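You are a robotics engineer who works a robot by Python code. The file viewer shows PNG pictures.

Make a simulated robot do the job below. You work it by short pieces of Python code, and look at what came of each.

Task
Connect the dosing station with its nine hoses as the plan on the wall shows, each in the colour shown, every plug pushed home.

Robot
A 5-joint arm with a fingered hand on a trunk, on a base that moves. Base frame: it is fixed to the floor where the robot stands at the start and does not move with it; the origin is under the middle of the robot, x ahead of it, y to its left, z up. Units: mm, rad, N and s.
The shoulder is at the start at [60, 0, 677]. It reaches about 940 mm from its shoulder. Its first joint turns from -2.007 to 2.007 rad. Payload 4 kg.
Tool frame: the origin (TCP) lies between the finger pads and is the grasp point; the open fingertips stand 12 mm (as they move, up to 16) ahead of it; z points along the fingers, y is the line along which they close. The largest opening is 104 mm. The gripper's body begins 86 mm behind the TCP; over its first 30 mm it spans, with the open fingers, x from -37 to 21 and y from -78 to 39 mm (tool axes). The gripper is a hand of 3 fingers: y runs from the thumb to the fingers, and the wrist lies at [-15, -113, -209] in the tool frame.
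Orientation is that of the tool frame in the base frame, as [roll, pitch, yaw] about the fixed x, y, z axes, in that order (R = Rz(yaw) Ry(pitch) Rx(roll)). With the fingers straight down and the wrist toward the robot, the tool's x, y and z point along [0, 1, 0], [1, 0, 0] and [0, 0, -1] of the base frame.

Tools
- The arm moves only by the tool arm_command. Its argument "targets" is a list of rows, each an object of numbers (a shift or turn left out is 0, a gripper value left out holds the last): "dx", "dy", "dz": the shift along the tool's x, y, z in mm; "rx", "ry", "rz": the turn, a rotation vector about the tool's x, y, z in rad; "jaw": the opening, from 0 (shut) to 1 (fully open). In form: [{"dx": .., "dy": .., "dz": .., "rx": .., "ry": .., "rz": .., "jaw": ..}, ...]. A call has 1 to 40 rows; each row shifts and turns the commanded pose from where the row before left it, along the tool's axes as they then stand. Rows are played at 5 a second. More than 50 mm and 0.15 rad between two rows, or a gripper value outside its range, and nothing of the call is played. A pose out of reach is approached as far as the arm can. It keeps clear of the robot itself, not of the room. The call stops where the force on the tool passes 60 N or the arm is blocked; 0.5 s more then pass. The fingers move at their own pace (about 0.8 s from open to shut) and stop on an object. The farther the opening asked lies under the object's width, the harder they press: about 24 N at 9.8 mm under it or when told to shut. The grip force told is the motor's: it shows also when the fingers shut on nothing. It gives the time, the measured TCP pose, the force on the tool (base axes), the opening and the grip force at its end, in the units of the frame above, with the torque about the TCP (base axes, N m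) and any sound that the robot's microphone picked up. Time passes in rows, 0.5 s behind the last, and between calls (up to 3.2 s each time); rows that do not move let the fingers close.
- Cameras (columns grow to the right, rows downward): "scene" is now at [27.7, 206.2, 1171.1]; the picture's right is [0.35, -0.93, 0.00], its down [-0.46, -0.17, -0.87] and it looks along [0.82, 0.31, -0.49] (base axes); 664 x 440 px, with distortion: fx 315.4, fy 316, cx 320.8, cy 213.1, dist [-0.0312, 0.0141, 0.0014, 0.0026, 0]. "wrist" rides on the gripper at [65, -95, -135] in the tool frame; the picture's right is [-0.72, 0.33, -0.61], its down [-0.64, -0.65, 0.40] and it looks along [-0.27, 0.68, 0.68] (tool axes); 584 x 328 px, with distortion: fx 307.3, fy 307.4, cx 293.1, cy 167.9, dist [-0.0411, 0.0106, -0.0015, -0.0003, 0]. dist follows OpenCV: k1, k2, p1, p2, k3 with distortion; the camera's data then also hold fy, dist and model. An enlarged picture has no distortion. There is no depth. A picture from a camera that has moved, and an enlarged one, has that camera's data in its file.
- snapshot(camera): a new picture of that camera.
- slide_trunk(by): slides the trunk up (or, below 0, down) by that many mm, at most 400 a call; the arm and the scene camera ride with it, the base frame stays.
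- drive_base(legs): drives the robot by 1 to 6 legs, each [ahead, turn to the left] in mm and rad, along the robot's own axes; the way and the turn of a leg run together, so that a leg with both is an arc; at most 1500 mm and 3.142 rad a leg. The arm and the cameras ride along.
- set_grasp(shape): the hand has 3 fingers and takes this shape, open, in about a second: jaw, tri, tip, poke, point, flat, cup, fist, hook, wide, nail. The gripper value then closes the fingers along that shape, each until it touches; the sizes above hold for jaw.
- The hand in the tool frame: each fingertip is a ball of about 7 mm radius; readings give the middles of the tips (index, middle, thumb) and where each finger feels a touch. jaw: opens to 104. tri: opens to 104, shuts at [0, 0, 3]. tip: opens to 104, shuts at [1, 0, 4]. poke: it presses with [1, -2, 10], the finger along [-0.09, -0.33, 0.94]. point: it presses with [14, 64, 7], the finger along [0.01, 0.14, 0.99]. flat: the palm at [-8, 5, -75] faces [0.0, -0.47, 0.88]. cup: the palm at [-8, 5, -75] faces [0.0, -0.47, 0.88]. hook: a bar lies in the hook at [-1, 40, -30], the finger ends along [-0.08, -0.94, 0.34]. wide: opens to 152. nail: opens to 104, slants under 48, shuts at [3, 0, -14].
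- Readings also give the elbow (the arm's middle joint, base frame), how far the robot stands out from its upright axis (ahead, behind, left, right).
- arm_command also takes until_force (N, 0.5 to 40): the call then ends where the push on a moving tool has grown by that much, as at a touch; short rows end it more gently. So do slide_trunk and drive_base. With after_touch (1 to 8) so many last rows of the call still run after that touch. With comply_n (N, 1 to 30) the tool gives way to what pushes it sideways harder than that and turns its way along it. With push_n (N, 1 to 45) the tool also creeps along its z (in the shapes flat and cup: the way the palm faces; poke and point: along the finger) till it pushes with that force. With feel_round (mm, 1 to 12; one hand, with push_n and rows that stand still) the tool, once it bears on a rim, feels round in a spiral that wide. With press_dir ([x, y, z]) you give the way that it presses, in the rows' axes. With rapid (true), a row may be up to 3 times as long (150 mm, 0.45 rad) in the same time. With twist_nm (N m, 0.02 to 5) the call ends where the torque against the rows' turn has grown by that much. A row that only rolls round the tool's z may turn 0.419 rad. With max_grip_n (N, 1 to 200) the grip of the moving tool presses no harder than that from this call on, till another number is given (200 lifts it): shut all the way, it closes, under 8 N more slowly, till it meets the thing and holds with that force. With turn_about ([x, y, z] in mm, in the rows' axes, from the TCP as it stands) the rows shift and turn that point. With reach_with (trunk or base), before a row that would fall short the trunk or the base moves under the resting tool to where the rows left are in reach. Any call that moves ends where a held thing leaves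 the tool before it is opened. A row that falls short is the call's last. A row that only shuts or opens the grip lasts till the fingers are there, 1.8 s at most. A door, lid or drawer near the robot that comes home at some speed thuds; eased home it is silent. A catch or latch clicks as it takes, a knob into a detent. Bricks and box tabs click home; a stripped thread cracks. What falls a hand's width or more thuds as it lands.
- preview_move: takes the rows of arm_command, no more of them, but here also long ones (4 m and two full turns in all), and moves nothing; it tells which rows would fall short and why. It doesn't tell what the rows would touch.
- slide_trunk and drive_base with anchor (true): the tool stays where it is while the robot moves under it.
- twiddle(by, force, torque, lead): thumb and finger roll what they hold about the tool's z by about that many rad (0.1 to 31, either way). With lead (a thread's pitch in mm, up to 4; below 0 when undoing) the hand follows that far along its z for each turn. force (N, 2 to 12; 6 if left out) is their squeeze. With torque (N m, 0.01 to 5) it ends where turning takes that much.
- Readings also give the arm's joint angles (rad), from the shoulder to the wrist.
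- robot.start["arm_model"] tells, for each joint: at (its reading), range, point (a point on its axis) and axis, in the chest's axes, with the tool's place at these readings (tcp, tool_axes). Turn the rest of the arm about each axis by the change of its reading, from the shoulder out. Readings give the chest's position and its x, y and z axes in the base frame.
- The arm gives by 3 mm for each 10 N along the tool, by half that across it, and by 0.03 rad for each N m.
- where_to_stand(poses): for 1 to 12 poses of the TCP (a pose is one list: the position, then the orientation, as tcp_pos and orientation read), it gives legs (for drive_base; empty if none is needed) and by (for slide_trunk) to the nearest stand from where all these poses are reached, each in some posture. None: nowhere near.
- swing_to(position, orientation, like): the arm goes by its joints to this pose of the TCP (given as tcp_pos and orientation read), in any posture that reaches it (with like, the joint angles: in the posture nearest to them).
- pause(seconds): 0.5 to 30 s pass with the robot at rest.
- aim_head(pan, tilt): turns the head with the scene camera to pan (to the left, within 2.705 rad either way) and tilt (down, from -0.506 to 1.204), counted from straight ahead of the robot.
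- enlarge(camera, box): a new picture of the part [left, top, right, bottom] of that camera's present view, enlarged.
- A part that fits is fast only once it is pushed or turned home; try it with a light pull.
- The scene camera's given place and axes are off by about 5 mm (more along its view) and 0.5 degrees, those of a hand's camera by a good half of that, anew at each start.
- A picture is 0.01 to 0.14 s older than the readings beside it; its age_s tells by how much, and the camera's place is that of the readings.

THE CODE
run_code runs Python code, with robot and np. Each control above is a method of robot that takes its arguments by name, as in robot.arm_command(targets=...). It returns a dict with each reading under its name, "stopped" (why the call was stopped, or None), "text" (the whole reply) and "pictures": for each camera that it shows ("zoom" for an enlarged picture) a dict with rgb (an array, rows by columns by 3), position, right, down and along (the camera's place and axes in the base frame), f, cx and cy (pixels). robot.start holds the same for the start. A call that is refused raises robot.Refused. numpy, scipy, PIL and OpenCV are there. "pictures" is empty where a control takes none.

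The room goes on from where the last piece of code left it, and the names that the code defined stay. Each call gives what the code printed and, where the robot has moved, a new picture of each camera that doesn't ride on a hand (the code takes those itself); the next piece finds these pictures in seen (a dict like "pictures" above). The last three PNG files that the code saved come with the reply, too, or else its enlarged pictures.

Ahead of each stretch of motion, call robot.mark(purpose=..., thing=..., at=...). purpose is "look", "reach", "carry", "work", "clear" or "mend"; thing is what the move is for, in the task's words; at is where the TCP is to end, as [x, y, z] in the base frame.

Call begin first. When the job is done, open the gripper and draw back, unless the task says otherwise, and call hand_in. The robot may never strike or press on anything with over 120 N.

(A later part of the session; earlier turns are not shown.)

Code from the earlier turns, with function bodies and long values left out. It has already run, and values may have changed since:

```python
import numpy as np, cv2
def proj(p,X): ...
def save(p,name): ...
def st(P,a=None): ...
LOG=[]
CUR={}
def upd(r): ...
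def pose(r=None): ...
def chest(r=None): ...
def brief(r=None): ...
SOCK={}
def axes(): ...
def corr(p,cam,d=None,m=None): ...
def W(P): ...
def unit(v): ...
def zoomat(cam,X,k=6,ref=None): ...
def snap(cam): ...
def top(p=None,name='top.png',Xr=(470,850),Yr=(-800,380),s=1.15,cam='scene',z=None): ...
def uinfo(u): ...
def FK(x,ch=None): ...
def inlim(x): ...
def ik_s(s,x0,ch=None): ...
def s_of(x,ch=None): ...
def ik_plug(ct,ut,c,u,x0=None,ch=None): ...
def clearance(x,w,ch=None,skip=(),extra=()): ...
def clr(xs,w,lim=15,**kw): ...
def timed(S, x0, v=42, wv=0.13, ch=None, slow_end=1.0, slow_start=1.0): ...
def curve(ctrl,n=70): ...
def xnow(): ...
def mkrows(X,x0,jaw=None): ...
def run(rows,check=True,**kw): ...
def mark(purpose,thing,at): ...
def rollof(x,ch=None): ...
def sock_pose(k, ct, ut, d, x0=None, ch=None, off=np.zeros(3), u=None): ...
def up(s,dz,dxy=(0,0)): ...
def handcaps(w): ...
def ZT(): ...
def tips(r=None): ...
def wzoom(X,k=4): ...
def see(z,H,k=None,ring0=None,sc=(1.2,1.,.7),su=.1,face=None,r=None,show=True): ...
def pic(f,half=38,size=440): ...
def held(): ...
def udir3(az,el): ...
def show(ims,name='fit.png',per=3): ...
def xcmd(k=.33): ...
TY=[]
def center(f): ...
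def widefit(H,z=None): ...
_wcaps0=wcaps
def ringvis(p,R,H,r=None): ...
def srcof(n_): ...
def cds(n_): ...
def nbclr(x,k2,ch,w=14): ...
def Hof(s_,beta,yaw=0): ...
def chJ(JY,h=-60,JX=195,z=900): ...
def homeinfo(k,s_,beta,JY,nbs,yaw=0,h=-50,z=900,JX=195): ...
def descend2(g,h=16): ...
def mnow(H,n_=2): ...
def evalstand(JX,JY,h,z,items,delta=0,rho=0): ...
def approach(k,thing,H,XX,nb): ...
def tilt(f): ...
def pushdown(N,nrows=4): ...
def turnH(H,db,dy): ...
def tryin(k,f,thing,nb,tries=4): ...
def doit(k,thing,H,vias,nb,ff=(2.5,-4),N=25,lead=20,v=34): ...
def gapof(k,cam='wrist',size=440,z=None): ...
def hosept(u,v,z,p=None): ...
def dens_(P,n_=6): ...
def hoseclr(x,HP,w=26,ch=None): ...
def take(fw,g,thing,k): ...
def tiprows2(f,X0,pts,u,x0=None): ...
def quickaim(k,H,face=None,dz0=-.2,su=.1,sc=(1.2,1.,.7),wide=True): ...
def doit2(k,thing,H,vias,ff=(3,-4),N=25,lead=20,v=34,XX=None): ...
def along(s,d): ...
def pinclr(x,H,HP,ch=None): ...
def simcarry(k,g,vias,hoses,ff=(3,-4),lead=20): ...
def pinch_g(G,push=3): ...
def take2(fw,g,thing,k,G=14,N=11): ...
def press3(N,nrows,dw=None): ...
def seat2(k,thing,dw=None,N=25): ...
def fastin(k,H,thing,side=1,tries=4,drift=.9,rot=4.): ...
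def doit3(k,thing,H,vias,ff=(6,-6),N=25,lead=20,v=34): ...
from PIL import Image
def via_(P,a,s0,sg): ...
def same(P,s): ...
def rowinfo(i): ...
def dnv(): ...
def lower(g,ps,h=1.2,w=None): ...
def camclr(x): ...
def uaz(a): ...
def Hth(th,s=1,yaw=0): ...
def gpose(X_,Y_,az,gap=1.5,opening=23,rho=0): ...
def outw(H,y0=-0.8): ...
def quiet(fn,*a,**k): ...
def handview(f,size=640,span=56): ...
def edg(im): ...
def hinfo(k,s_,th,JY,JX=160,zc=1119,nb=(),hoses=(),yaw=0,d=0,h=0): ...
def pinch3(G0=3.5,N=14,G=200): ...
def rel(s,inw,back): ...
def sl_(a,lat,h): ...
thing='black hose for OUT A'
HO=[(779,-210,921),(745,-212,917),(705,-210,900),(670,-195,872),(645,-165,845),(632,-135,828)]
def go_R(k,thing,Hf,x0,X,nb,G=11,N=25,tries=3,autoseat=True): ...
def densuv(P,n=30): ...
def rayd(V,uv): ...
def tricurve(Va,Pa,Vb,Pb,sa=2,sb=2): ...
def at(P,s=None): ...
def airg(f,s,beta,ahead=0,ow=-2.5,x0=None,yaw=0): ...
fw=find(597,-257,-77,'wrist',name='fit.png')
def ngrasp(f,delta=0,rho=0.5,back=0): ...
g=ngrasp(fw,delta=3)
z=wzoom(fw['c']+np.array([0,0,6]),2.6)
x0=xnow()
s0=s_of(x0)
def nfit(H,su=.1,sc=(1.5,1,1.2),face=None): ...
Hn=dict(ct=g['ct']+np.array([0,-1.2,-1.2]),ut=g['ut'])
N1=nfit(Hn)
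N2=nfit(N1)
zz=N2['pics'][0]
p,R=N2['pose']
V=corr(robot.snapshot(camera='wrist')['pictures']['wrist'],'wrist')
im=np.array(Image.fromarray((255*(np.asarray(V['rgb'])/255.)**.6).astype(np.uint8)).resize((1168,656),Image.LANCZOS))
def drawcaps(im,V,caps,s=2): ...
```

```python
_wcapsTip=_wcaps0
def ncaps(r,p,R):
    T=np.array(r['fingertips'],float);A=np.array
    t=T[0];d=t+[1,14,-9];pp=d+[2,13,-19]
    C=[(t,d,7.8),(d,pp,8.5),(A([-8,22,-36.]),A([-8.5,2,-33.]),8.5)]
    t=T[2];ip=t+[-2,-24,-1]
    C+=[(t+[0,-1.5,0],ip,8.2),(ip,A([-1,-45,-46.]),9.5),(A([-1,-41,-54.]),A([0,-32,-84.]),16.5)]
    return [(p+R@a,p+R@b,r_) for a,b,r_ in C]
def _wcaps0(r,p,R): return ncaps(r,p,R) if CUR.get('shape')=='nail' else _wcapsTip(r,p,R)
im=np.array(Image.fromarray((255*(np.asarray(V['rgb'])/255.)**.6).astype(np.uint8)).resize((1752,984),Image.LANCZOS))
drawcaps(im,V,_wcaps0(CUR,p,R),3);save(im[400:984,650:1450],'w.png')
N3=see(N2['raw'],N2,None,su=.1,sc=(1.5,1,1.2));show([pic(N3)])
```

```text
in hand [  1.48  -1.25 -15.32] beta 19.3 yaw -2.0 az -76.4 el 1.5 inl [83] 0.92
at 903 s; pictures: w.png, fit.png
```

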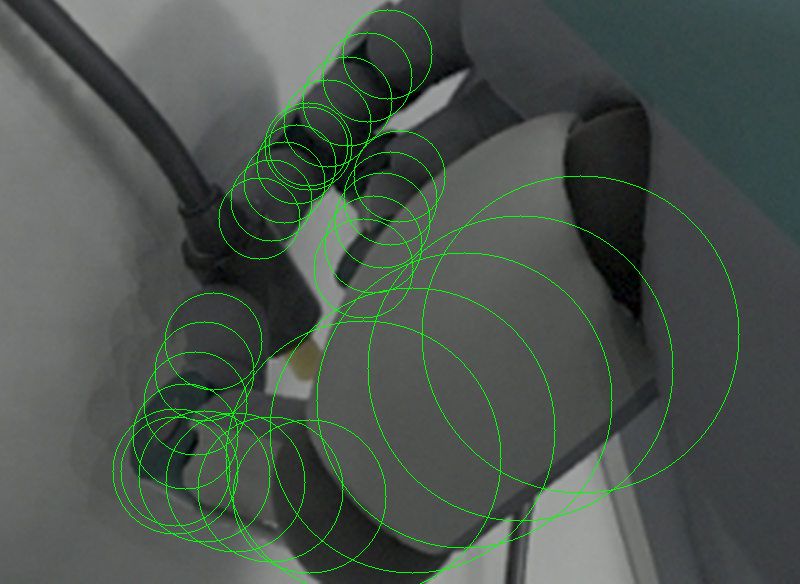

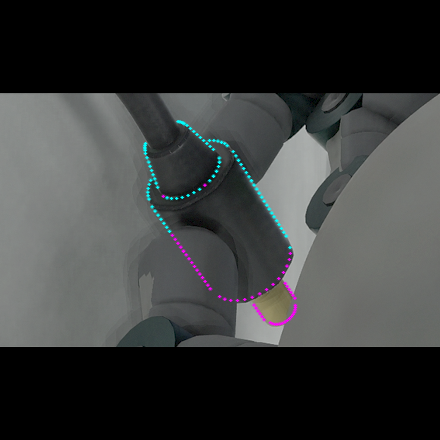

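```python
def ncaps(r,p,R):
    T=np.array(r['fingertips'],float);A=np.array
    t=T[0];d=t+[1,14,-9];pp=d+[2,13,-19]
    C=[(t,d,7.8),(d,pp,8.5),(A([-8,22,-38.]),A([-8.5,2,-37.]),8.0)]
    t=T[2];ip=t+[-2,-24,-1]
    C+=[(t+[0,-1.5,0],ip,8.4),(ip,A([-1,-44,-46.]),10.5),(A([-1,-38.2,-62.]),A([0,-30,-86.]),16.5)]
    return [(p+R@a,p+R@b,r_) for a,b,r_ in C]
def isnail(): return CUR.get('shape')=='nail'
_handTip=handcaps;_centerTip=center;_wideTip=widefit
def handcaps(w):
    C=_handTip(w)
    if not isnail(): return C
    A=np.array;yt=w/2+6.5
    t=A([3,yt,-13.6]);d=A([4,yt+14-.25*(yt-13),-22.5]);pp=A([6,yt+27-.5*(yt-13),-41.]);m=A([10,30,-68.])
    N=[('tip',t,t,7.0),('dist',(t+d)/2,d,7.8),('mid',d,pp,8.5),('prox',pp,m,9.5),('m1',A([-6,30,-68.]),A([-8,22,-36.]),9.5),('m2',A([-8,22,-36.]),A([-8.5,2,-35.]),8.0)]
    t=A([2.5,-yt-1,-14.8]);ip=A([.5,-yt-25+.2*(yt-13),-16.]);m=A([-1,-45,-48.])
    N+=[('ttip',t,t,8.3),('tdist',(t+ip)/2,ip,9.5),('tprox',ip,m,11.0),('thenar',A([-1,-41,-56.]),A([0,-35,-90.]),18.0)]
    return N+[c for c in C if c[0] in('palm','wrist','cam','brk')]
def TPn(): return np.array([2.8,0,-14.0]) if isnail() else np.array([.4,0,3.4])
def center(f):
    if not isnail(): return _centerTip(f)
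    if not held(): return f
    t=CUR['touch'];TY.append((t[0][1]+t[2][1])/2);y0=np.mean(TY[-3:])-.3
    ct,ut=f['ct'],f['ut'];v=unit(ct-np.array([65,-95,-135.]));n=unit(np.cross(ut,[0,1,0]));n*=np.sign(n[2]);tp=TPn()
    pin=ct+ut*((tp-ct)@ut);A_=np.array([v[1]/.5,v@n/1.2]);b=np.array([(y0-pin[1])/.5,(-1.4-(ct-tp)@n)/1.2]);d=float(A_@b/(A_@A_+.7))
    p,R=f['pose'];f['ct']=ct+d*v;f['c']=p+R@f['ct'];f['slid']=d
    if 'ring' in f: f['err']=st(f['c']+25.2*f['u']-f['ring']['X'])
    return f
def outw(H,y0=-0.8):
    ct=np.array(H['ct']);v=unit(ct-np.array([65,-95,-135.]));ct=ct+v*(y0-ct[1])/v[1]
    ut=H['ut'];n=unit(np.cross(ut,[0,1,0]));n*=np.sign(n[2]);d=ct-TPn()-[0,y0,0]
    return 'out %.2f ahead %.2f beta %.1f yaw %.1f'%(d@n,d@ut,np.degrees(np.arctan2(ut[2],abs(ut[0]))),np.degrees(np.arcsin(ut[1])))
def widefit(H,z=None):
    if not isnail(): return _wideTip(H,z)
    p,R=pose();z=z or wzoom(p+R@H['ct'],4);best=None
    for db,dy in ((0,0),(10,-8),(20,-15),(10,8),(20,0),(-10,-8),(-10,8),(0,-16),(30,-10),(-20,0),(40,0)):
        f=see(z,turnH(H,db,dy),None,sc=(1.5,1,1.5),su=.2,show=False)
        if best is None or f['frac']*f['inl'][0]>best['frac']*best['inl'][0]: best=f
        if f['frac']>.92: break
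    print('   wide',best['ct'].round(1),outw(best),round(best['frac'],2));return best
N3=see(N2['raw'],N2,None,su=.1,sc=(1.5,1,1.2));show([pic(N3)]);del TY[:];center(N3);print(outw(N3),N3['ct'])
for db in (-6,0,6):
    Hf=turnH(N3,db,-3);xs,e=sock_pose('A',Hf['ct'],Hf['ut'],0,x0=np.array([.4,.7,1.5,.6,-1.9]));print(db,xs,inlim(xs),rollof(xs).round(),clr(xs,14,20),clearance(xs,14,skip=('ttip','tip','tdist','dist'))['unit'])
    xs,e=sock_pose('A',Hf['ct'],Hf['ut'],17.5,xs);print(ringvis(*FK(xs),Hf))
```

```text
in hand [  1.28  -1.47 -15.43] beta 18.3 yaw -3.2 az -77.5 el 2.5 inl [93] 0.97
out -1.17 ahead 1.70 beta 18.3 yaw -3.2 [  1.145  -1.274 -15.181]
-6 [ 0.456  0.906  1.085  1.045 -1.853] True 39.0 {'unit': (-15.4, 'wrist', 0)} (np.float64(-15.40875845612512), np.str_('wrist'))
{'GLASS': (0.78, 388, 0.28), '1': (0.72, 258, 0.42), 'C': (0.33, 255, 0.43), 'D': (0.72, 261, 0.42)}
0 [ 0.455  0.841  1.214  0.901 -1.919] True 40.0 {'unit': (-7.7, 'wrist', 0), 'plug WATER': (19.6, 'prox', 0)} (np.float64(-7.713832804518788), np.str_('wrist'))
{'SINKS': (0.44, 456, 0.26), 'GLASS': (0.78, 390, 0.31), '1': (0.33, 262, 0.46), 'C': (0.33, 254, 0.47), 'D': (0.72, 259, 0.46)}
6 [ 0.455  0.786  1.326  0.764 -1.989] True 42.0 {'unit': (-3.2, 'tprox', 0), 'plug WATER': (18.1, 'prox', 0)} (np.float64(-3.2334609498485634), np.str_('tprox'))
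{'SINKS': (0.39, 458, 0.28), 'GLASS': (0.78, 392, 0.33), 'B': (0.33, 190, 0.68), 'C': (0.39, 253, 0.51), 'D': (0.72, 256, 0.5)}
at 903 s; pictures: fit.png
```

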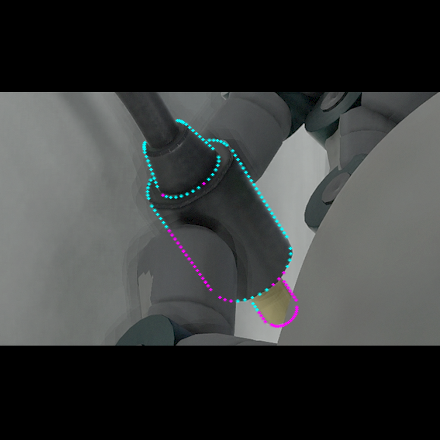

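```python
x0=xnow();p,R=FK(x0);c=p+R@N3['ct']
ct,ut=N3['ct'],N3['ut']
X=[];x=x0
for az,h in ((-68,7),(-59,5),(-56,2.6)):
    x,e=ik_plug(ct,ut,W([st(c)[0]+(az+77)*.25,st(c)[1],ZT()+8.4+h]),udir3(az,0),x,chest());X.append(x);print(az,rollof(x).round(),e,clr([x],14,15))
```

```text
-68 35.0 1.3322676295501878e-13 {'table': (2.2, 'tip', 0)}
-59 37.0 2.2737367544323206e-13 {'table': (-1.2, 'tip', 0)}
-56 37.0 2.2737367544323206e-13 {'table': (-4.0, 'tip', 0)}
at 903 s; pictures: none, as the robot has not moved
```

```python
cT=W([600,-258,ZT()+8.4])
for az in (-66,-64,-62,-60):
    gg=ngrasp(dict(c=cT,u=udir3(az,0)));print(az,gg['beta'])
gg=ngrasp(dict(c=cT,u=udir3(-62,0)),rho=1.0);sg=s_of(gg['x']);s0=s_of(x0)
X=timed(curve([s0,up(sg,9),up(sg,2.5)],30),x0,v=10,wv=.11)
mark('mend',thing,sg[:3])
run(mkrows(X,x0),False,max_grip_n=8);print(rowinfo(len(LOG)-1))
run([{},{},{},{}],False,push_n=9,press_dir=dnv(),max_grip_n=4);print(rowinfo(len(LOG)-1));tips()
run([{}],False,push_n=6,press_dir=dnv(),max_grip_n=24);print(rowinfo(len(LOG)-1));tips()
x0=xnow();s0=s_of(x0)
r=run(mkrows([ik_s(up(s0,4),x0),ik_s(up(s0,11),x0)],xcmd()),False);print(rowinfo(len(LOG)-1));tips()
N1=nfit(turnH(N3,14,0));del TY[:];center(N1);print(outw(N1));show([pic(N1)])
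```

```text
-66 29.0
-64 31.3
-62 33.8
-60 36.4
t 905.0 stop None tcp [622.8, 220.1, 820.7] st [ 604.3 -266.8  820.7] ori [3.121, 0.591, 2.801] F [-0.3, -0.4, -0.4] M [0.0, -0.01, -0.01] w 12.1 gf 3.6 q [ 0.532  0.7    2.41  -0.829 -0.827] chest [219.3, -80.9, 1118.7]
  > touch: [[2.8, 8.1, -14.3], -, [2.6, -8.6, -15.0]]
354 t905 z820.7 th-34 rho1.0 Fz-0.4 G4 w12.1 tiph 9.8 9.9 y 13.0 -15.2 touchh ['9.9', '10.3']
t 906.4 stop None tcp [622.1, 221.0, 816.4] st [ 604.4 -265.7  816.4] ori [3.116, 0.593, 2.799] F [1.0, -2.0, 8.0] M [0.02, 0.09, -0.07] w 12.9 gf 4.5 q [ 0.531  0.714  2.405 -0.838 -0.824] chest [219.2, -82.1, 1117.9]
  > mean force: [0.25, -1.09, 5.09]
  > touch: [[5.0, 7.7, -12.3], -, [3.9, -8.8, -12.7]]
355 t906 z816.4 th-34 rho1.2 Fz8.0 G4 w12.9 tiph 5.6 7.5 y 13.0 -14.3 touchh ['2.7', '3.3']
   tips [3.0, 13.0, -14.3] [1.7, -14.3, -16.4] mid [-7.7, -3.8, -54.4]
t 907.1 stop None tcp [622.1, 221.4, 818.4] st [ 604.6 -265.4  818.4] ori [3.114, 0.591, 2.795] F [0.0, 2.2, 6.8] M [0.11, 0.03, -0.07] w 11.8 gf 23.8 q [ 0.531  0.712  2.405 -0.841 -0.822] chest [219.3, -81.6, 1117.8]
  > touch: [[4.9, 9.8, -12.0], -, [2.3, -9.8, -15.2]]
356 t907 z818.4 th-34 rho1.3 Fz6.8 G24 w11.8 tiph 7.0 8.6 y 12.0 -13.5 touchh ['4.6', '8.2']
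   tips [4.7, 12.0, -14.7] [1.7, -13.5, -15.3] mid [-7.8, -2.0, -56.5]
t 908.3 stop None tcp [621.6, 221.0, 828.1] st [ 604.  -265.3  828.1] ori [3.119, 0.592, 2.801] F [0.5, 0.6, -0.2] M [0.0, 0.02, -0.01] w 9.6 gf 11.0 q [ 0.532  0.672  2.419 -0.812 -0.826] chest [219.6, -81.6, 1117.8]
  > touch: [[2.8, 8.8, -14.2], -, [3.1, -9.0, -13.9]]
357 t908 z828.1 th-34 rho1.1 Fz-0.2 G11 w9.6 tiph 15.9 17.1 y 12.1 -14.3 touchh ['17.2', '16.5']
   tips [3.8, 12.1, -13.2] [2.9, -14.3, -14.7] mid [-8.0, -2.0, -59.5]
in hand [  1.54  -1.79 -15.  ] beta 26.1 yaw -5.2 az -67.8 el 7.7 inl [101] 0.98
out -0.60 ahead 1.85 beta 26.1 yaw -5.2
at 908 s; pictures: scene, fit.png
```

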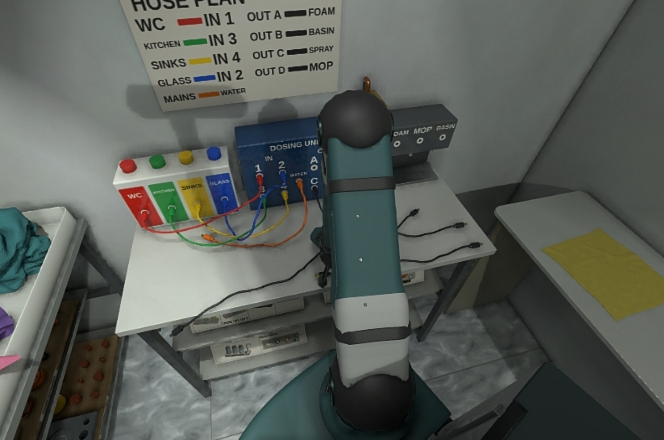

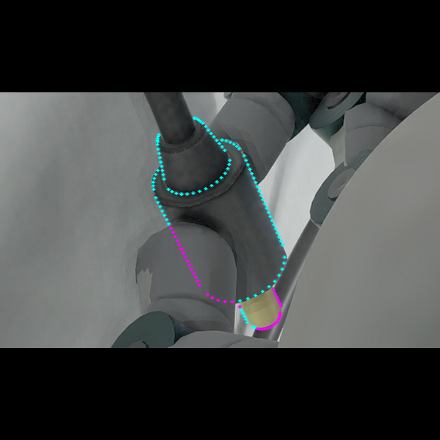

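```python
zs=zoomat('scene',N1['c'],6)
ims=[cv2.resize((255*(np.asarray(zs['rgb'])/255.)**.6).astype(np.uint8)[:,112:552],(440,440))]
for b,y in ((22,-7),(26,-5),(30,-2),(34,0),(38,2)):
    H_=turnH(N1,b-26.1,y+5.2);f_=see(N1['raw'],H_,None,su=.004,sc=(1.5,1,1.2),show=False)
    print(b,y,outw(f_),f_['inl'],round(f_['frac'],2))
    if b in(26,34): ims.append(pic(f_))
show(ims)
```

```text
22 -7 out -0.70 ahead 1.92 beta 22.3 yaw -7.2 [76] 0.74
26 -5 out -0.61 ahead 1.85 beta 26.0 yaw -5.0 [102] 0.98
30 -2 out -0.55 ahead 1.23 beta 29.8 yaw -1.9 [81] 0.77
34 0 out -0.32 ahead 0.61 beta 33.8 yaw 0.1 [71] 0.63
38 2 out -0.01 ahead 0.88 beta 37.9 yaw 2.1 [61] 0.55
at 908 s; pictures: fit.png
```

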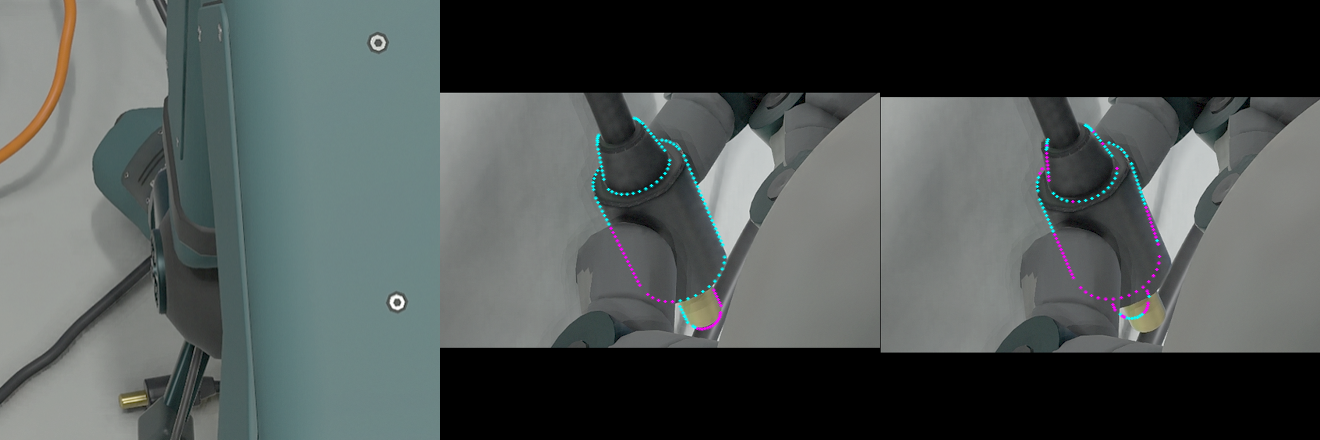

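```python
Hf=turnH(N1,0,-2)
x0=xnow();s0=s_of(x0)
xm,e=sock_pose('A',Hf['ct'],Hf['ut'],150,x0=np.array([.45,.4,2.,.2,-2.]));sm=s_of(xm);print(xm,e,inlim(xm))
ctrl=[s0,via_((600,-262,880),.15,s0,sm),via_((610,-260,950),.8,s0,sm),sm]
X=timed(curve(ctrl,60),x0,v=34,wv=.14);print(len(X),all(inlim(x) for x in X),min(hoseclr(x,HO,14)[0] for x in X))
mark('carry',thing,SOCK['A']-30*axes()[0])
run(mkrows(X,x0),False)
if held():
    N2=nfit(Hf,su=.2)
    if N2['frac']<.8: N2=widefit(Hf,N2['raw'])
    print(CUR['t'],outw(N2))
    upd(robot.pause(seconds=.5));print(CUR.get('touch'))
    if held():
        N3=nfit(N2,su=.2);print(CUR['t'],outw(N3));show([pic(N2),pic(N3)])
```

```text
[ 0.472  0.402  1.991  0.471 -2.042] 1.9984014443252818e-13 True
14 True (38.9, 'prox')
t 911.3 stop None tcp [663.0, 257.0, 955.3] st [ 658.8 -267.5  955.3] ori [-2.367, 0.252, -1.985] F [0.3, -1.2, 0.3] M [0.0, 0.0, -0.01] w 11.1 gf 11.2 q [ 0.473  0.403  1.993  0.463 -2.04 ] chest [219.6, -81.6, 1117.9]
  > touch: [[4.6, 8.1, -14.5], -, [3.4, -8.6, -14.6]]
in hand [  1.03  -1.01 -14.83] beta 16.9 yaw -6.2 az 6.6 el 6.5 inl [90] 0.92
911.3 out -1.10 ahead 1.66 beta 16.9 yaw -6.2
[[2.4, 7.9, -14.0], None, [2.5, -8.5, -14.9]]
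in hand [  1.19  -1.19 -15.25] beta 13.9 yaw -5.8 az 8.9 el 8.5 inl [91] 0.96
912.7 out -1.18 ahead 1.64 beta 13.9 yaw -5.8
at 913 s; pictures: scene, fit.png
```

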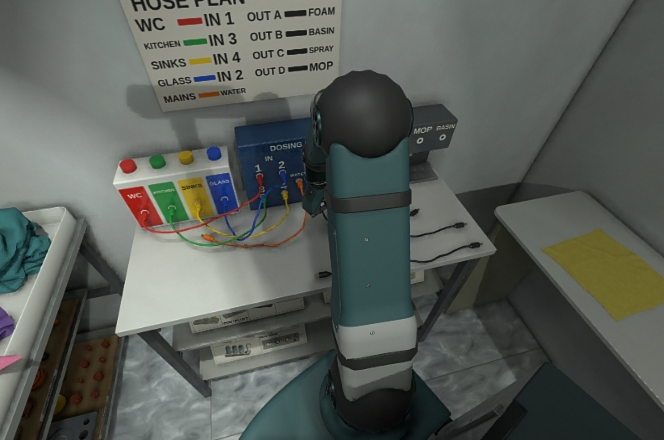

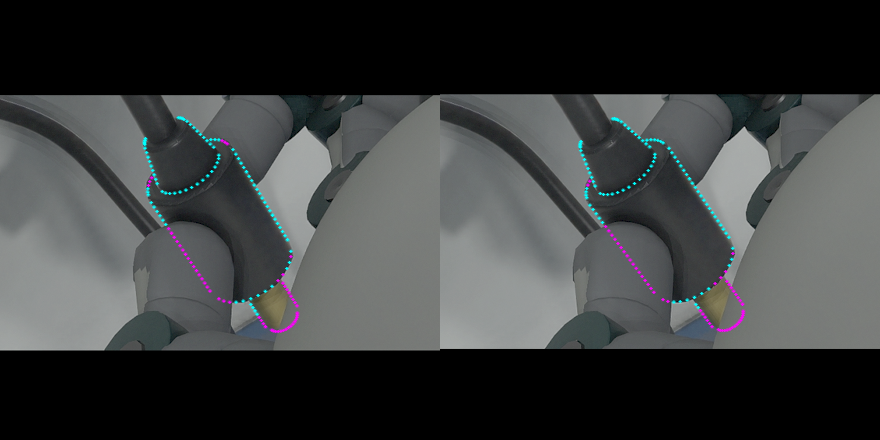

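```python
x0=xnow();s0=s_of(x0)
s1=np.r_[W([742,-266,958]),2.45,-2.50];x1=ik_s(s1,x0);R=FK(x1)[1]
print(x1,rollof(x1),uinfo(R@N3['ut']),clr([x1],14,25),hoseclr(x1,HO,14))
X=timed(curve([s0,(s0+s1)/2,s1],30),x0,v=25,wv=.12)
run(mkrows(X,x0),False)
Nn=N3
for i in range(2):
    if not held(): break
    f_=nfit(Nn,su=.25)
    if f_['frac']<.85: f_=widefit(Nn,f_['raw'])
    Nn=f_;print(CUR['t'],outw(Nn))
    if i==0: upd(robot.pause(seconds=.5))
show([pic(Nn)])
```

```text
[ 0.468  0.49   2.058 -0.097 -2.5  ] 60.905189891024364 az 39.3 el 22.5 {} [(27.2, 'prox'), (28.2, 'mid'), (35.8, 'dist')]
t 919.2 stop None tcp [722.5, 315.8, 958.6] st [ 742.5 -265.5  958.6] ori [-1.913, 0.386, -1.41] F [-0.7, -1.5, -0.7] M [0.02, 0.03, -0.01] w 11.2 gf 11.0 q [ 0.468  0.487  2.056 -0.089 -2.508] chest [219.6, -81.6, 1117.9]
  > touch: [[3.0, 8.1, -14.4], -, [2.7, -8.1, -15.5]]
in hand [  0.82  -1.24 -15.6 ] beta 11.4 yaw -4.4 az 42.7 el 22.0 inl [85] 0.93
919.2 out -1.47 ahead 2.02 beta 11.4 yaw -4.4
in hand [  0.94  -1.4  -15.62] beta 15.3 yaw -3.9 az 39.0 el 20.0 inl [88] 0.95
920.5 out -1.43 ahead 1.95 beta 15.3 yaw -3.9
at 921 s; pictures: scene, fit.png
```

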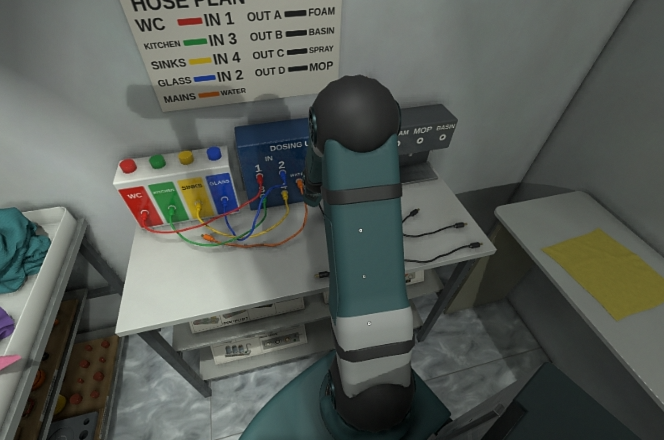

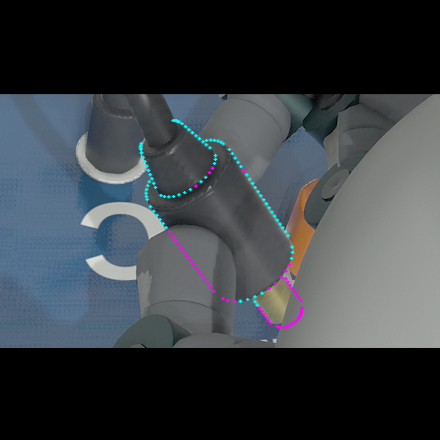

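```python
for n in ['nfit','widefit','outw','carry_plan','aim2','tryin','seat2','go_R','ngrasp','hinfo','Hth','turnH','run','mkrows','timed','curve','press3']:
    try:
        print('#### ',n); print(cds(n))
    except Exception as e:
        print(n,'ERR',e)
```

```text
07 ('face', 'sc', 'su') C6 =>f; center f C1 MID .append f C1 print '   after entry' f 'err' [] .round 1 C1 uinfo f 'u' [] C1 C3 f 'err' [] 0 [] 2.4 bool(>) pop_jump_if_ jump_backwar f 'frac' [] 0.65 bool(>) pop_jump_if_ jump_backwar f True build_tuple2 swap return_value end_for f False build_tuple2 return_value 


####  seat2
seat2: mark 'work' thing SOCK k [] 12 axes C0 0 [] * - C3 snapped press3 N 7 dw C3 C1 =>ok; ok pop_jump_if_ held C0 pop_jump_if_ snapped press3 N 2 + 4 C2 C1 =>ok; ok pop_jump_if_ print 'NO SNAP' C1 return_const tug 4 6 C2 mark 'clear' thing pose C0 0 [] C3 run dict 0.25 ('jaw',) C1 build_list1 False ('check',) C2 thing DONE k =>; return_const 


####  go_R
go_R: all <code object <genexpr> at 0x7f5c9144fe30, file "code352", line 2> make_functio X get_iter C0 C1 pop_jump_if_  raise_vararg mark 'carry' thing FK X -1 [] C1 0 [] C3 run mkrows X, x0 C2 False G ('max_grip_n',) C3 False =>ok; None =>f; held C0 pop_jump_if_ aim2 k, Hf nb C3 =>f; MID None None build_slice2 delete_subsc MID .append f C1 print outw f C1 C1 f 'frac' [] 0.72 bool(>) pop_jump_if_ f 'ring' [] 'n' [] 28 bool(>) pop_jump_if_ tryin k, f thing, nb tries ('tries',) C5 unpack_seque =>f, ok; ok pop_jump_if_ autoseat pop_jump_if_ seat2 k, thing None N ('N',) C4 =>ok; show MID -3 None binary_slice get_iter f_ swap build_list0 swap get_iter for_iter =>f_; pic f_ C1 list_append jump_backwar end_for swap =>f_; MID 0 [] .get 'nbs' build_list0 C2 get_iter q swap build_list0 swap get_iter for_iter =>q; nbpic 'nb' q build_map1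 C1 list_append jump_backwar end_for swap =>q; + C1 jump_forward print 'LOST ON THE WAY' C1 print 'ok' ok C2 f, ok build_tuple2 return_value swap swap =>f_; reraise swap swap =>q; reraise 


####  ngrasp
ngrasp: grasp f 'c' [] f 'u' [] delta 0 26 back, rho ('delta', 'gap', 'opening', 'back', 'rho') C7 =>g0; range 2 C1 get_iter for_iter =>i; FK g0 'x' [] C1 1 [] =>R; R NOFF @ =>d; grasp f 'c' [] d - f 'u' [] delta 0 26 back, rho ZT C0 d 2 [] - ('delta', 'gap', 'opening', 'back', 'rho', 'zt') C8 =>g0; jump_backwar end_for g0 'ct' [] NOFF + g0 'ct' =>; g0 return_value 


####  hinfo
hinfo: chJ JY, h JX, zc C4 =>ch; Hth th, s_ yaw C3 =>H_; sock_pose k, H_ 'ct' [] H_ 'ut' [] d, ch np .array 0 0.8 1.3 0.5 2.0 s_ * build_list5 C1 ('ch', 'x0') C6 unpack_seque =>xs, e; dict DONE C1 =>old; nb get_iter for_iter =>n_; 'x' DONE n_ =>; jump_backwar end_for clearance xs 14 ch ('ch',) C3 =>c_; clearance xs 14 ch ('ttip', 'tip', 'tdist', 'dist') ('ch', 'skip') C4 =>c2; DONE .clear C0 DONE .update old C1 c_ .items C0 get_iter k_ v swap build_map0 swap get_iter for_iter unpack_seque =>k_; =>v; v 0 [] 20 bool(<) pop_jump_if_ jump_backwar k_ .startswith 'plug' C1 pop_jump_if_ jump_backwar k_ round float v 0 [] C1 1 C2 str v 1 [] C1 build_tuple2 map_add jump_backwar end_for =>o; =>k_; =>v; o .update c2 .items C0 get_iter k_ v swap build_map0 swap get_iter for_iter unpack_seque =>k_; =>v; v 0 [] 12 bool(<) pop_jump_if_ jump_backwar k_ .startswith 'plug' C1 pop_jump_if_ jump_backwar k_ round float v 0 [] C1 1 C2 str v 1 [] C1 build_tuple2 map_add jump_backwar end_for swap =>v; =>k_; C1 print k, s_ 'th' th 'JY' JY, xs .round 2 C1 inlim xs C1 copy pop_jump_if_ e 0.1 < 'roll' rollof xs, ch C2 .round C0 o hoses get_iter HP swap build_list0 swap get_iter for_iter =>HP; hoseclr xs HP 14 ch ('ch',) C4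 0 [] list_append jump_backwar end_for swap =>HP; C12 xs, ch build_tuple2 return_value swap swap =>v; =>k_; reraise swap swap =>v; =>k_; reraise swap swap =>HP; reraise 


####  Hth
Hth: np .radians th C1 =>b; np .radians yaw C1 =>y; dict np .array build_list0 (0.0, -0.7, 3.2) list_extend C1 np .array s np .cos b C1 * np .cos y C1 * np .sin y C1 np .sin b C1 np .cos y C1 * build_list3 C1 ('ct', 'ut') C2 return_value 


####  turnH
turnH: H 'ut' [] =>ut; np .sign ut 0 [] C1 =>s_; np .arctan2 ut 2 [] abs ut 0 [] C1 C2 np .radians db C1 + =>b; np .arcsin ut 1 [] C1 np .radians dy C1 + =>y; np .array s_ np .cos b C1 * np .cos y C1 * np .sin y C1 np .sin b C1 np .cos y C1 * build_list3 C1 =>u2; dict H 'ct' [] .copy C0 u2 ('ct', 'ut') C2 return_value 


####  run
run: make_cell range 0 len rows C1 40 C3 get_iter for_iter =>i; rows, i i 40 + binary_slice =>part; check pop_jump_if_ robot .preview_move part get_iter r k v swap build_list0 swap get_iter for_iter =>r; r .items C0 get_iter k v swap build_map0 swap get_iter for_iter unpack_seque =>k, v; k, v map_add jump_backwar end_for swap =>v; =>k; list_append jump_backwar end_for swap =>v; =>k; =>r; ('targets',) C1 'text' [] =>pv; 'every row is in reach' pv contains_op pop_jump_if_  pv C0 raise_vararg upd robot .arm_command () 'targets' part build_map1 kw dict_merge C1 C1 =>r; r 'stopped' [] pop_jump_if_ jump_backwar jump_forward end_for brief C0 r 'text' [] .split '\n' C1 get_iter for_iter =>l; any l build_tuple1 <code object <genexpr> at 0x7f5c9144d430, file "<string>", line 115> make_functio set_function ('touch', 'sound', 'hear', 'click', 'feel', 'short', 'mean', 'slid', 'left the') get_iter C0 C1 pop_jump_if_ jump_backwar print '  >' l C2 jump_backwar end_for r return_value swap swap =>v; =>k; reraise swap swap =>v; =>k; =>r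; reraise 


####  mkrows
mkrows: chest C0 =>ch; rows_from X get_iter x swap build_list0 swap get_iter for_iter =>x; FK x, ch C2 list_append jump_backwar end_for swap =>x; build_list1 FK x0, ch C2 list_extend C6 C0 =>rows; jaw pop_jump_if_ zip rows np .broadcast_to jaw len rows C1 C2 C2 get_iter for_iter unpack_seque =>r, j; float np .clip j 104 / 0 1 C3 C1 r 'jaw' =>; jump_backwar end_for rows return_value swap swap =>x; reraise 


####  timed
timed: ch copy pop_jump_if_ chest C0 =>ch; build_list0 =>X; x0 =>x; S get_iter for_iter =>s; ik_s s, x ch C3 =>x; X .append x C1 jump_backwar end_for np .array X C1 =>X; X get_iter x swap build_list0 swap get_iter for_iter =>x; FK x, ch C2 list_append jump_backwar end_for =>PR; =>x; np .array zip PR, PR 1 None binary_slice C2 get_iter a b swap build_list0 swap get_iter for_iter unpack_seque =>a, b; np .linalg .norm b 0 [] a 0 [] - C1 list_append jump_backwar end_for swap =>b; =>a; C1 =>dp; np .array zip PR, PR 1 None binary_slice C2 get_iter a b swap build_list0 swap get_iter for_iter unpack_seque =>a, b; Rot .from_matrix a 1 [] .T b 1 [] @ C1 .magnitude C0 list_append jump_backwar end_for swap =>b; =>a; C1 =>dr; np .maximum np .maximum dp, v / dr, wv / C2 1e-09 C2 =>m; np .r_ 0 np .cumsum m C1 build_tuple2 [] =>L; L 1 None binary_slice L None -1 binary_slice + 2 / =>mid; np .minimum 1 np .minimum np .sqrt 0.6 slow_start * mid * C1 np .sqrt 0.44 slow_end * L -1 [] mid - * C1 C2 C2 =>sp; np .r_ 0 np .cumsum m np .maximum sp 0.001 C2 / C1 build_tuple2 [] =>T; max int np .ceil T -1 [] C1 C1 1 C2 =>N; np .linspace 0 T -1 [] N 1 + C3 1 None binary_slice =>tt; build_list0 =>out; tt get_iter for_iter =>t; np .array range 5 C1 get_iter j swap build_list0 swap get_iter for_iter =>j; np .interp t T S None None build_slice2 j build_tuple2 []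 C3 list_append jump_backwar end_for swap =>j; C1 =>s; out .append ik_s s, X min np .searchsorted T t C2 len X C1 1 - C2 [] ch C3 C1 jump_backwar end_for np .array out C1 return_value swap swap =>x; reraise swap swap =>b; =>a; reraise swap swap =>b; =>a; reraise swap swap =>j; reraise 


####  curve
curve: np .array ctrl float C2 =>ctrl; min 2 len ctrl C1 1 - C2 =>k; np .r_ np .zeros k C1 np .linspace 0 1 len ctrl C1 k - 1 + C3 np .ones k C1 build_tuple3 [] =>kn; BSpline kn, ctrl k C3 1 np .cos np .linspace 0 np .pi n C3 C1 - 2 / C1 return_value 


####  press3
press3: pose C0 unpack_seque =>p, R; R .T axes C0 0 [] @ get_iter v swap build_list0 swap get_iter for_iter =>v; float v C1 list_append jump_backwar end_for =>d; =>v; dw pop_jump_if_ shift dw C1 jump_forward build_list0 range nrows C1 get_iter _ swap build_list0 swap get_iter for_iter =>_; dict C0 list_append jump_backwar end_for swap =>_; + =>rows; run rows False N, d 200 ('check', 'push_n', 'press_dir', 'max_grip_n') C5 =>r; tips C0 r return_value swap swap =>v; reraise swap swap =>_; reraise
at 921 s; pictures: none, as the robot has not moved
```

```python
for n in ['nfit','widefit','outw','carry_plan','aim2','tryin']:
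    try:
        print('#### ',n); print(cds(n))
    except Exception as e:
        print(n,'ERR',e)
```

```text
####  nfit
nfit: pose C0 unpack_seque =>p, R; wzoom p, R H 'ct' [] @ + 4 C2 =>z; see z, H None su, sc face ('su', 'sc', 'face') C6 return_value 


####  widefit
widefit: isnail C0 pop_jump_if_ _wideTip H, z C2 return_value pose C0 unpack_seque =>p, R; z copy pop_jump_if_ wzoom p, R H 'ct' [] @ + 4 C2 =>z; None =>best; ((0, 0), (10, -8), (20, -15), (10, 8), (20, 0), (-10, -8), (-10, 8), (0, -16), (30, -10), (-20, 0), (40, 0)) get_iter for_iter unpack_seque =>db, dy; see z turnH H, db dy C3 None (1.5, 1, 1.5) 0.2 False ('sc', 'su', 'show') C6 =>f; best pop_jump_if_ f 'frac' [] f 'inl' [] 0 [] * best 'frac' [] best 'inl' [] 0 [] * bool(>) pop_jump_if_ f =>best; f 'frac' [] 0.92 bool(>) pop_jump_if_ jump_backwar jump_forward end_for print '   wide' best 'ct' [] .round 1 C1 outw best C1 round best 'frac' [] 2 C2 C4 best return_value 


####  outw
outw: np .array H 'ct' [] C1 =>ct; unit ct np .array build_list0 (65, -95, -135.0) list_extend C1 - C1 =>v; ct v, y0 ct 1 [] - * v 1 [] / + =>ct; H 'ut' [] =>ut; unit np .cross ut build_list0 (0, 1, 0) list_extend C2 C1 =>n; n np .sign n 2 [] C1 *= =>n; ct TPn C0 - 0 y0 0 build_list3 - =>d; 'out %.2f ahead %.2f beta %.1f yaw %.1f' d, n @ d, ut @ np .degrees np .arctan2 ut 2 [] abs ut 0 [] C1 C2 C1 np .degrees np .arcsin ut 1 [] C1 C1 build_tuple4 % return_value 


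####  carry_plan
carry_plan: xnow C0 =>x0; sock_pose k, ct ut, d off ('off',) C5 unpack_seque =>xs, e; e 0.05 bool(<) pop_jump_if_ inlim xs C1 pop_jump_if_  xs, e build_tuple2 C0 raise_vararg sock_pose k, ct ut, d lead + xs, off ('off',) C6 unpack_seque =>xl, e; s_of x0 C1 =>s0; s_of xl C1 =>sl; s_of xs C1 =>ss; s0 build_list1 =>ctrl; vias get_iter for_iter unpack_seque =>P; =>a; ctrl .append np .r_ W P C1 s0 3 None binary_slice sl, s0 - 3 None binary_slice a * + build_tuple2 [] C1 jump_backwar end_for timed curve ctrl sl, ss build_list2 + 90 C2 x0, v wv ('v', 'wv') C4 =>X; sock_pose k, ct ut 0 xs C5 unpack_seque =>xh; =>e; print 'rows' len X C1 'lim' all <code object <genexpr> at 0x7f5c9144d130, file "<string>", line 14> make_functio X get_iter C0 C1 'path' clr X 14 20 C3 'pin gap' plugclr X ct, ut C3 'home' clr xh 14 20 C3 'roll' rollof xh C1 .round C0 'q' xh C14 x0 X build_tuple2 return_value 


####  aim2
aim2: aim k, H nb (1.2, 1, 0.7) 0.1 ('sc', 'su') C5 =>f; H 'ut' [] 0 [] 0 bool(>) pop_jump_if_ tiltfix f C1 unpack_seque =>c2, cs; =>q1, q2; c2 0.005 -= =>c2; q1 0.12 bool(>) pop_jump_if_ q2 0.06 bool(>) pop_jump_if_ abs c2, cs - C1 0.09 bool(<) pop_jump_if_ unit f 'c' [] f 'pics' [] 0 [] 'position' [] - C1 =>v; unit f 'u' [] f 'u' [] v @ v * - C1 =>a; a np .sqrt 1 c2, c2 * - C1 * c2, v * + f 'u' =>; f 'pose' [] 1 [] .T f 'u' [] @ f 'ut' =>; center f C1 held C0 pop_jump_if_ CUR 'touch' [] =>t; np .array CUR 'fingertips' [] C1 =>T_; unit np .cross f 'ut' [] build_list0 (0, 1, 0) list_extend C2 C1 =>n; n np .sign n 2 [] C1 *= =>n; print '   ->' uinfo f 'u' [] C1 'slid %.1f' f 'slid' [] % 'tip-ring' f 'err' [] .round 1 C1 'm %.1f' np .mean (0, 2) get_iter i swap build_list0 swap get_iter for_iter =>i; np .array t, i [] C1 T_, i [] - n @ list_append jump_backwar end_for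 swap =>i; C1 % C6 f return_value swap swap =>i; reraise 


####  tryin
tryin: axes C0 0 [] =>n; mark 'work' thing SOCK k [] 14 n * - C3 range tries C1 get_iter for_iter =>i; held C0 pop_jump_if_ f 'frac' [] 0.65 bool(<) pop_jump_if_ print 'LOST OR BAD FIT' C1 f False build_tuple2 swap return_value f 'err' [] =>e; np .hypot e 1 None binary_slice C0 =>lat_; tilt f C1 =>ta; ta 7 bool(>) pop_jump_if_ lat_ 5 bool(>) pop_jump_if_ unit 0.75 n * 0.25 f 'u' [] * + C1 =>u; run tiprows f, f 'ring' [] 'X' [] min e 0 [] -2.5 C2 build_tuple1 u ('u',) C4 False ('check',) C2 aim2 k, f nb C3 =>f; MID .append f C1 jump_backwar ta 4 bool(<) pop_jump_if_ f 'u' [] jump_forward unit 0.45 n * 0.55 f 'u' [] * + C1 =>u; min max e 0 [] -3.0 C2 -1.8 C2 =>o0; o0 build_list1 lat_ 1 bool(>) pop_jump_if_ ta 4 bool(>=) pop_jump_if_ -1.4 build_list1 jump_forward build_list0 + build_list0 (-0.3, 0.9, 2.2, 3.8, 6, 8.5) list_extend + =>offs; run tiprows f, f 'ring' [] 'X' [] offs, u ('u',) C4 False 3.5 ('check', 'until_force') C3 =>r; held C0 pop_jump_if_ print 'LOST' C1 f False build_tuple2 swap return_value aim k, f nb, f 'ring' [] 'X' [] (1.2, 1, 0.6) 0.07 ('face', 'sc', 'su') C6 =>f; center f C1 MID .append f C1 print '   after entry' f 'err' [] .round 1 C1 uinfo f 'u' [] C1 C3 f 'err' [] 0 [] 2.4 bool(>) pop_jump_if_ jump_backwar f 'frac' [] 0.65 bool(>) pop_jump_if_ jump_backwar f True build_tuple2 swap return_value end_for f False build_tuple2 return_value
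at 921 s; pictures: none, as the robot has not moved
```

```python
Nn=widefit(Nn); print(outw(Nn), Nn['frac'], held()); brief()
print(st(pose()[0]), rollof(xnow()))
show([pic(Nn)])
top(Xr=(450,850),Yr=(-780,200),s=1.3,p=snap('scene'))
print(cds('aim')); print(cds('see')); print(cds('tiprows'));print(cds('sock_pose'))
```

```text
wide [  1.   -1.4 -15.7] out -1.43 ahead 1.96 beta 14.5 yaw -4.8 0.97
out -1.43 ahead 1.96 beta 14.5 yaw -4.8 0.967741935483871 True
t 920.5 stop None tcp [722.4, 315.7, 958.5] st [ 742.3 -265.5  958.5] ori [-1.913, 0.386, -1.41] F [-0.9, -0.7, -0.1] M [0.01, -0.02, 0.0] w 11.2 gf 10.6 q [ 0.468  0.487  2.058 -0.089 -2.506] chest [219.6, -81.6, 1117.9]
[ 742.315 -265.513  958.5  ] 61.130400021367045
aim: isinstance nb list tuple build_tuple2 C2 pop_jump_if_ _aimOld k, H nb, su face, sc C6 return_value pose C0 unpack_seque =>p, R; wzoom p, R H 'ct' [] @ + 4 C2 =>z; see z, H None su, face sc ('su', 'face', 'sc') C6 =>f; f 'frac' [] 0.75 bool(<) pop_jump_if_ face pop_jump_if_ widefit H, z C2 =>f; ringM k, f nb C3 return_value 


see: toolof z C1 unpack_seque =>p, R; Cam corr z 'wrist' C2 C1 =>cam; wcaps r copy pop_jump_if_ CUR p, R C3 =>caps; p R, H 'ct' [] @ + =>c; R H 'ut' [] @ =>u; unit R None None build_slice2 1 build_tuple2 [] R None None build_slice2 1 build_tuple2 [] u @ u * - C1 =>y; np .cross u, y C2 =>d; np .array u, y d build_list3 C1 np .array sc C1 None None build_slice2 None build_tuple2 [] / =>Sc; unit np .cross u, cam .C c - C2 C1 =>b; np .cross u b C2 =>b2; ((0, 0, 0, 0), (0, 0, 0.09, 0), (0, 0, -0.09, 0), (0, 2, 0, 0), (0, -2, 0, 0), (1.5, 0, 0, 0), (-1.5, 0, 0, 0), (0, 0, 0.18, 0.1), (0, 0, -0.18, 0.1), (0, 0, 0.18, -0.1), (0, 0, -0.18, -0.1)) get_iter dc da a a2 swap build_list0 swap get_iter for_iter unpack_seque =>dc; =>da; =>a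; =>a2; c dc b * + da u * + unit u a b * + a2 b2 * + C1 build_tuple2 list_append jump_backwar end_for =>starts; =>a; =>da; =>dc; =>a2; trackplug cam build_list1 c, u Sc su, caps starts face C8 =>f; f .update p, R build_tuple2 R .T f 'c' [] p - @ R .T f 'u' [] @ cam, z ('pose', 'ct', 'ut', 'cam', 'raw') C5 'in hand %s beta %.1f yaw %.1f %s inl %s %.2f' f 'ct' [] .round 2 C1 np .degrees np .arctan2 f 'ut' [] 2 [] abs f 'ut' [] 0 [] C1 C2 C1 np .degrees np .arcsin f 'ut' [] 1 [] C1 C1 uinfo f 'u' [] C1 f 'inl' [] f 'frac' [] build_tuple6 % =>s; k pop_jump_if_ f 'c' [] 11.8 f 'u' [] * + f 'c' [] 22 f 'u' [] * + 4.3 build_tuple3 f 'c' [] 5 f 'u' [] * - f 'c' [] 6 f 'u' [] * + 10.5 build_tuple3 build_list2 =>pc; trackring cam, ring0 pop_jump_if_ SOCK k [] jump_forward ring0 caps pc + C3 copy f 'ring' =>; =>rg; st f 'c' [] 25.2 f 'u' [] * + rg 'X' [] - C1 f 'err' =>; s ' | ring %s %d/%d | tip-ring %s' st rg 'X' [] SOCK k [] - C1 .round 1 C1 rg 'n' [] rg 'of' [] f 'err' [] .round 1 C1 build_tuple4 % += =>s; show pop_jump_if_ print s C1 f return_value swap swap =>a2; =>a; =>da; =>dc; reraise 


tiprows: axes C0 0 [] =>n; u pop_jump_if_ n jump_forward u =>u; chest C0 =>ch; x0 pop_jump_if_ xfrom f 'pose' [] C0 jump_forward x0 =>x0; x0 =>x; build_list0 =>X; offs get_iter for_iter =>o; ik_plug f 'ct' [] f 'ut' [] X0, o n * + 25.2 u * - u, x ch C6 unpack_seque =>x1, e; e 0.1 bool(<) pop_jump_if_ inlim x1 C1 pop_jump_if_  x1, e build_tuple2 C0 raise_vararg int np .ceil Rot .from_matrix FK x, ch C2 1 [] .T FK x1, ch C2 1 [] @ C1 .magnitude C0 0.13 / C1 C1 =>m; range 1 m C2 get_iter for_iter =>i; i, m / =>a; FK x, ch C2 unpack_seque =>p; =>R; R f 'ut' [] @ =>ua; p R f 'ct' [] @ + 25.2 ua * + =>ta; unit ua 1 a - * u, a * + C1 =>uu; X .append ik_plug f 'ct' [] f 'ut' [] ta 1 a - * X0, o n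 * + a * + 25.2 uu * - uu x, ch C6 0 [] C1 jump_backwar end_for X .append x1 C1 x1 =>x; jump_backwar end_for mkrows X, x0 C2 return_value 


sock_pose: axes C0 0 [] =>n; u pop_jump_if_ n jump_forward u =>u; ik_plug ct, ut SOCK k [] off + n, d * - u 12 * - u, x0 ch C6 return_value
at 921 s; pictures: fit.png, top.png
```

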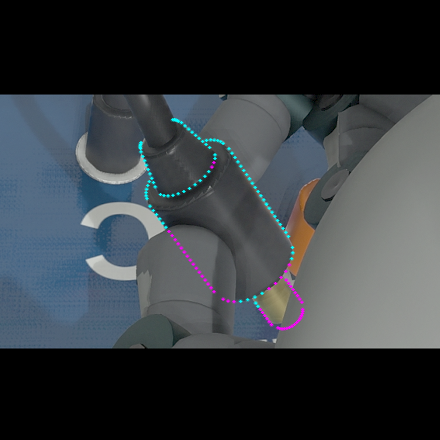

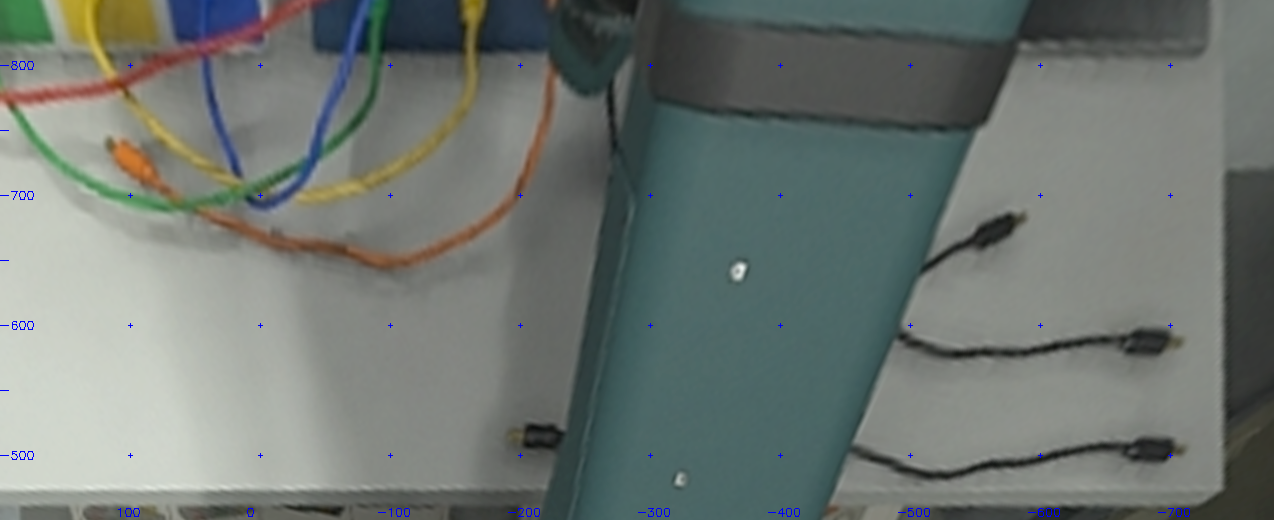

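```python
ps=snap('scene'); pw=snap('wrist')
from PIL import Image
a=Image.fromarray(ps['rgb']).resize((1328,880),Image.LANCZOS); a.save('a.png')
b=Image.fromarray(pw['rgb']).resize((1168,656),Image.LANCZOS); b.save('b.png')
print(ps.keys(), ps.get('age_s'))
print(cds('snap'))
```

```text
dict_keys(['position', 'right', 'down', 'along', 'f', 'cx', 'cy', 'fy', 'dist', 'model', 'age_s', 'rgb']) 0.046
snap: robot .snapshot cam ('camera',) C1 'pictures' [] cam [] return_value
at 921 s; pictures: a.png, b.png
```

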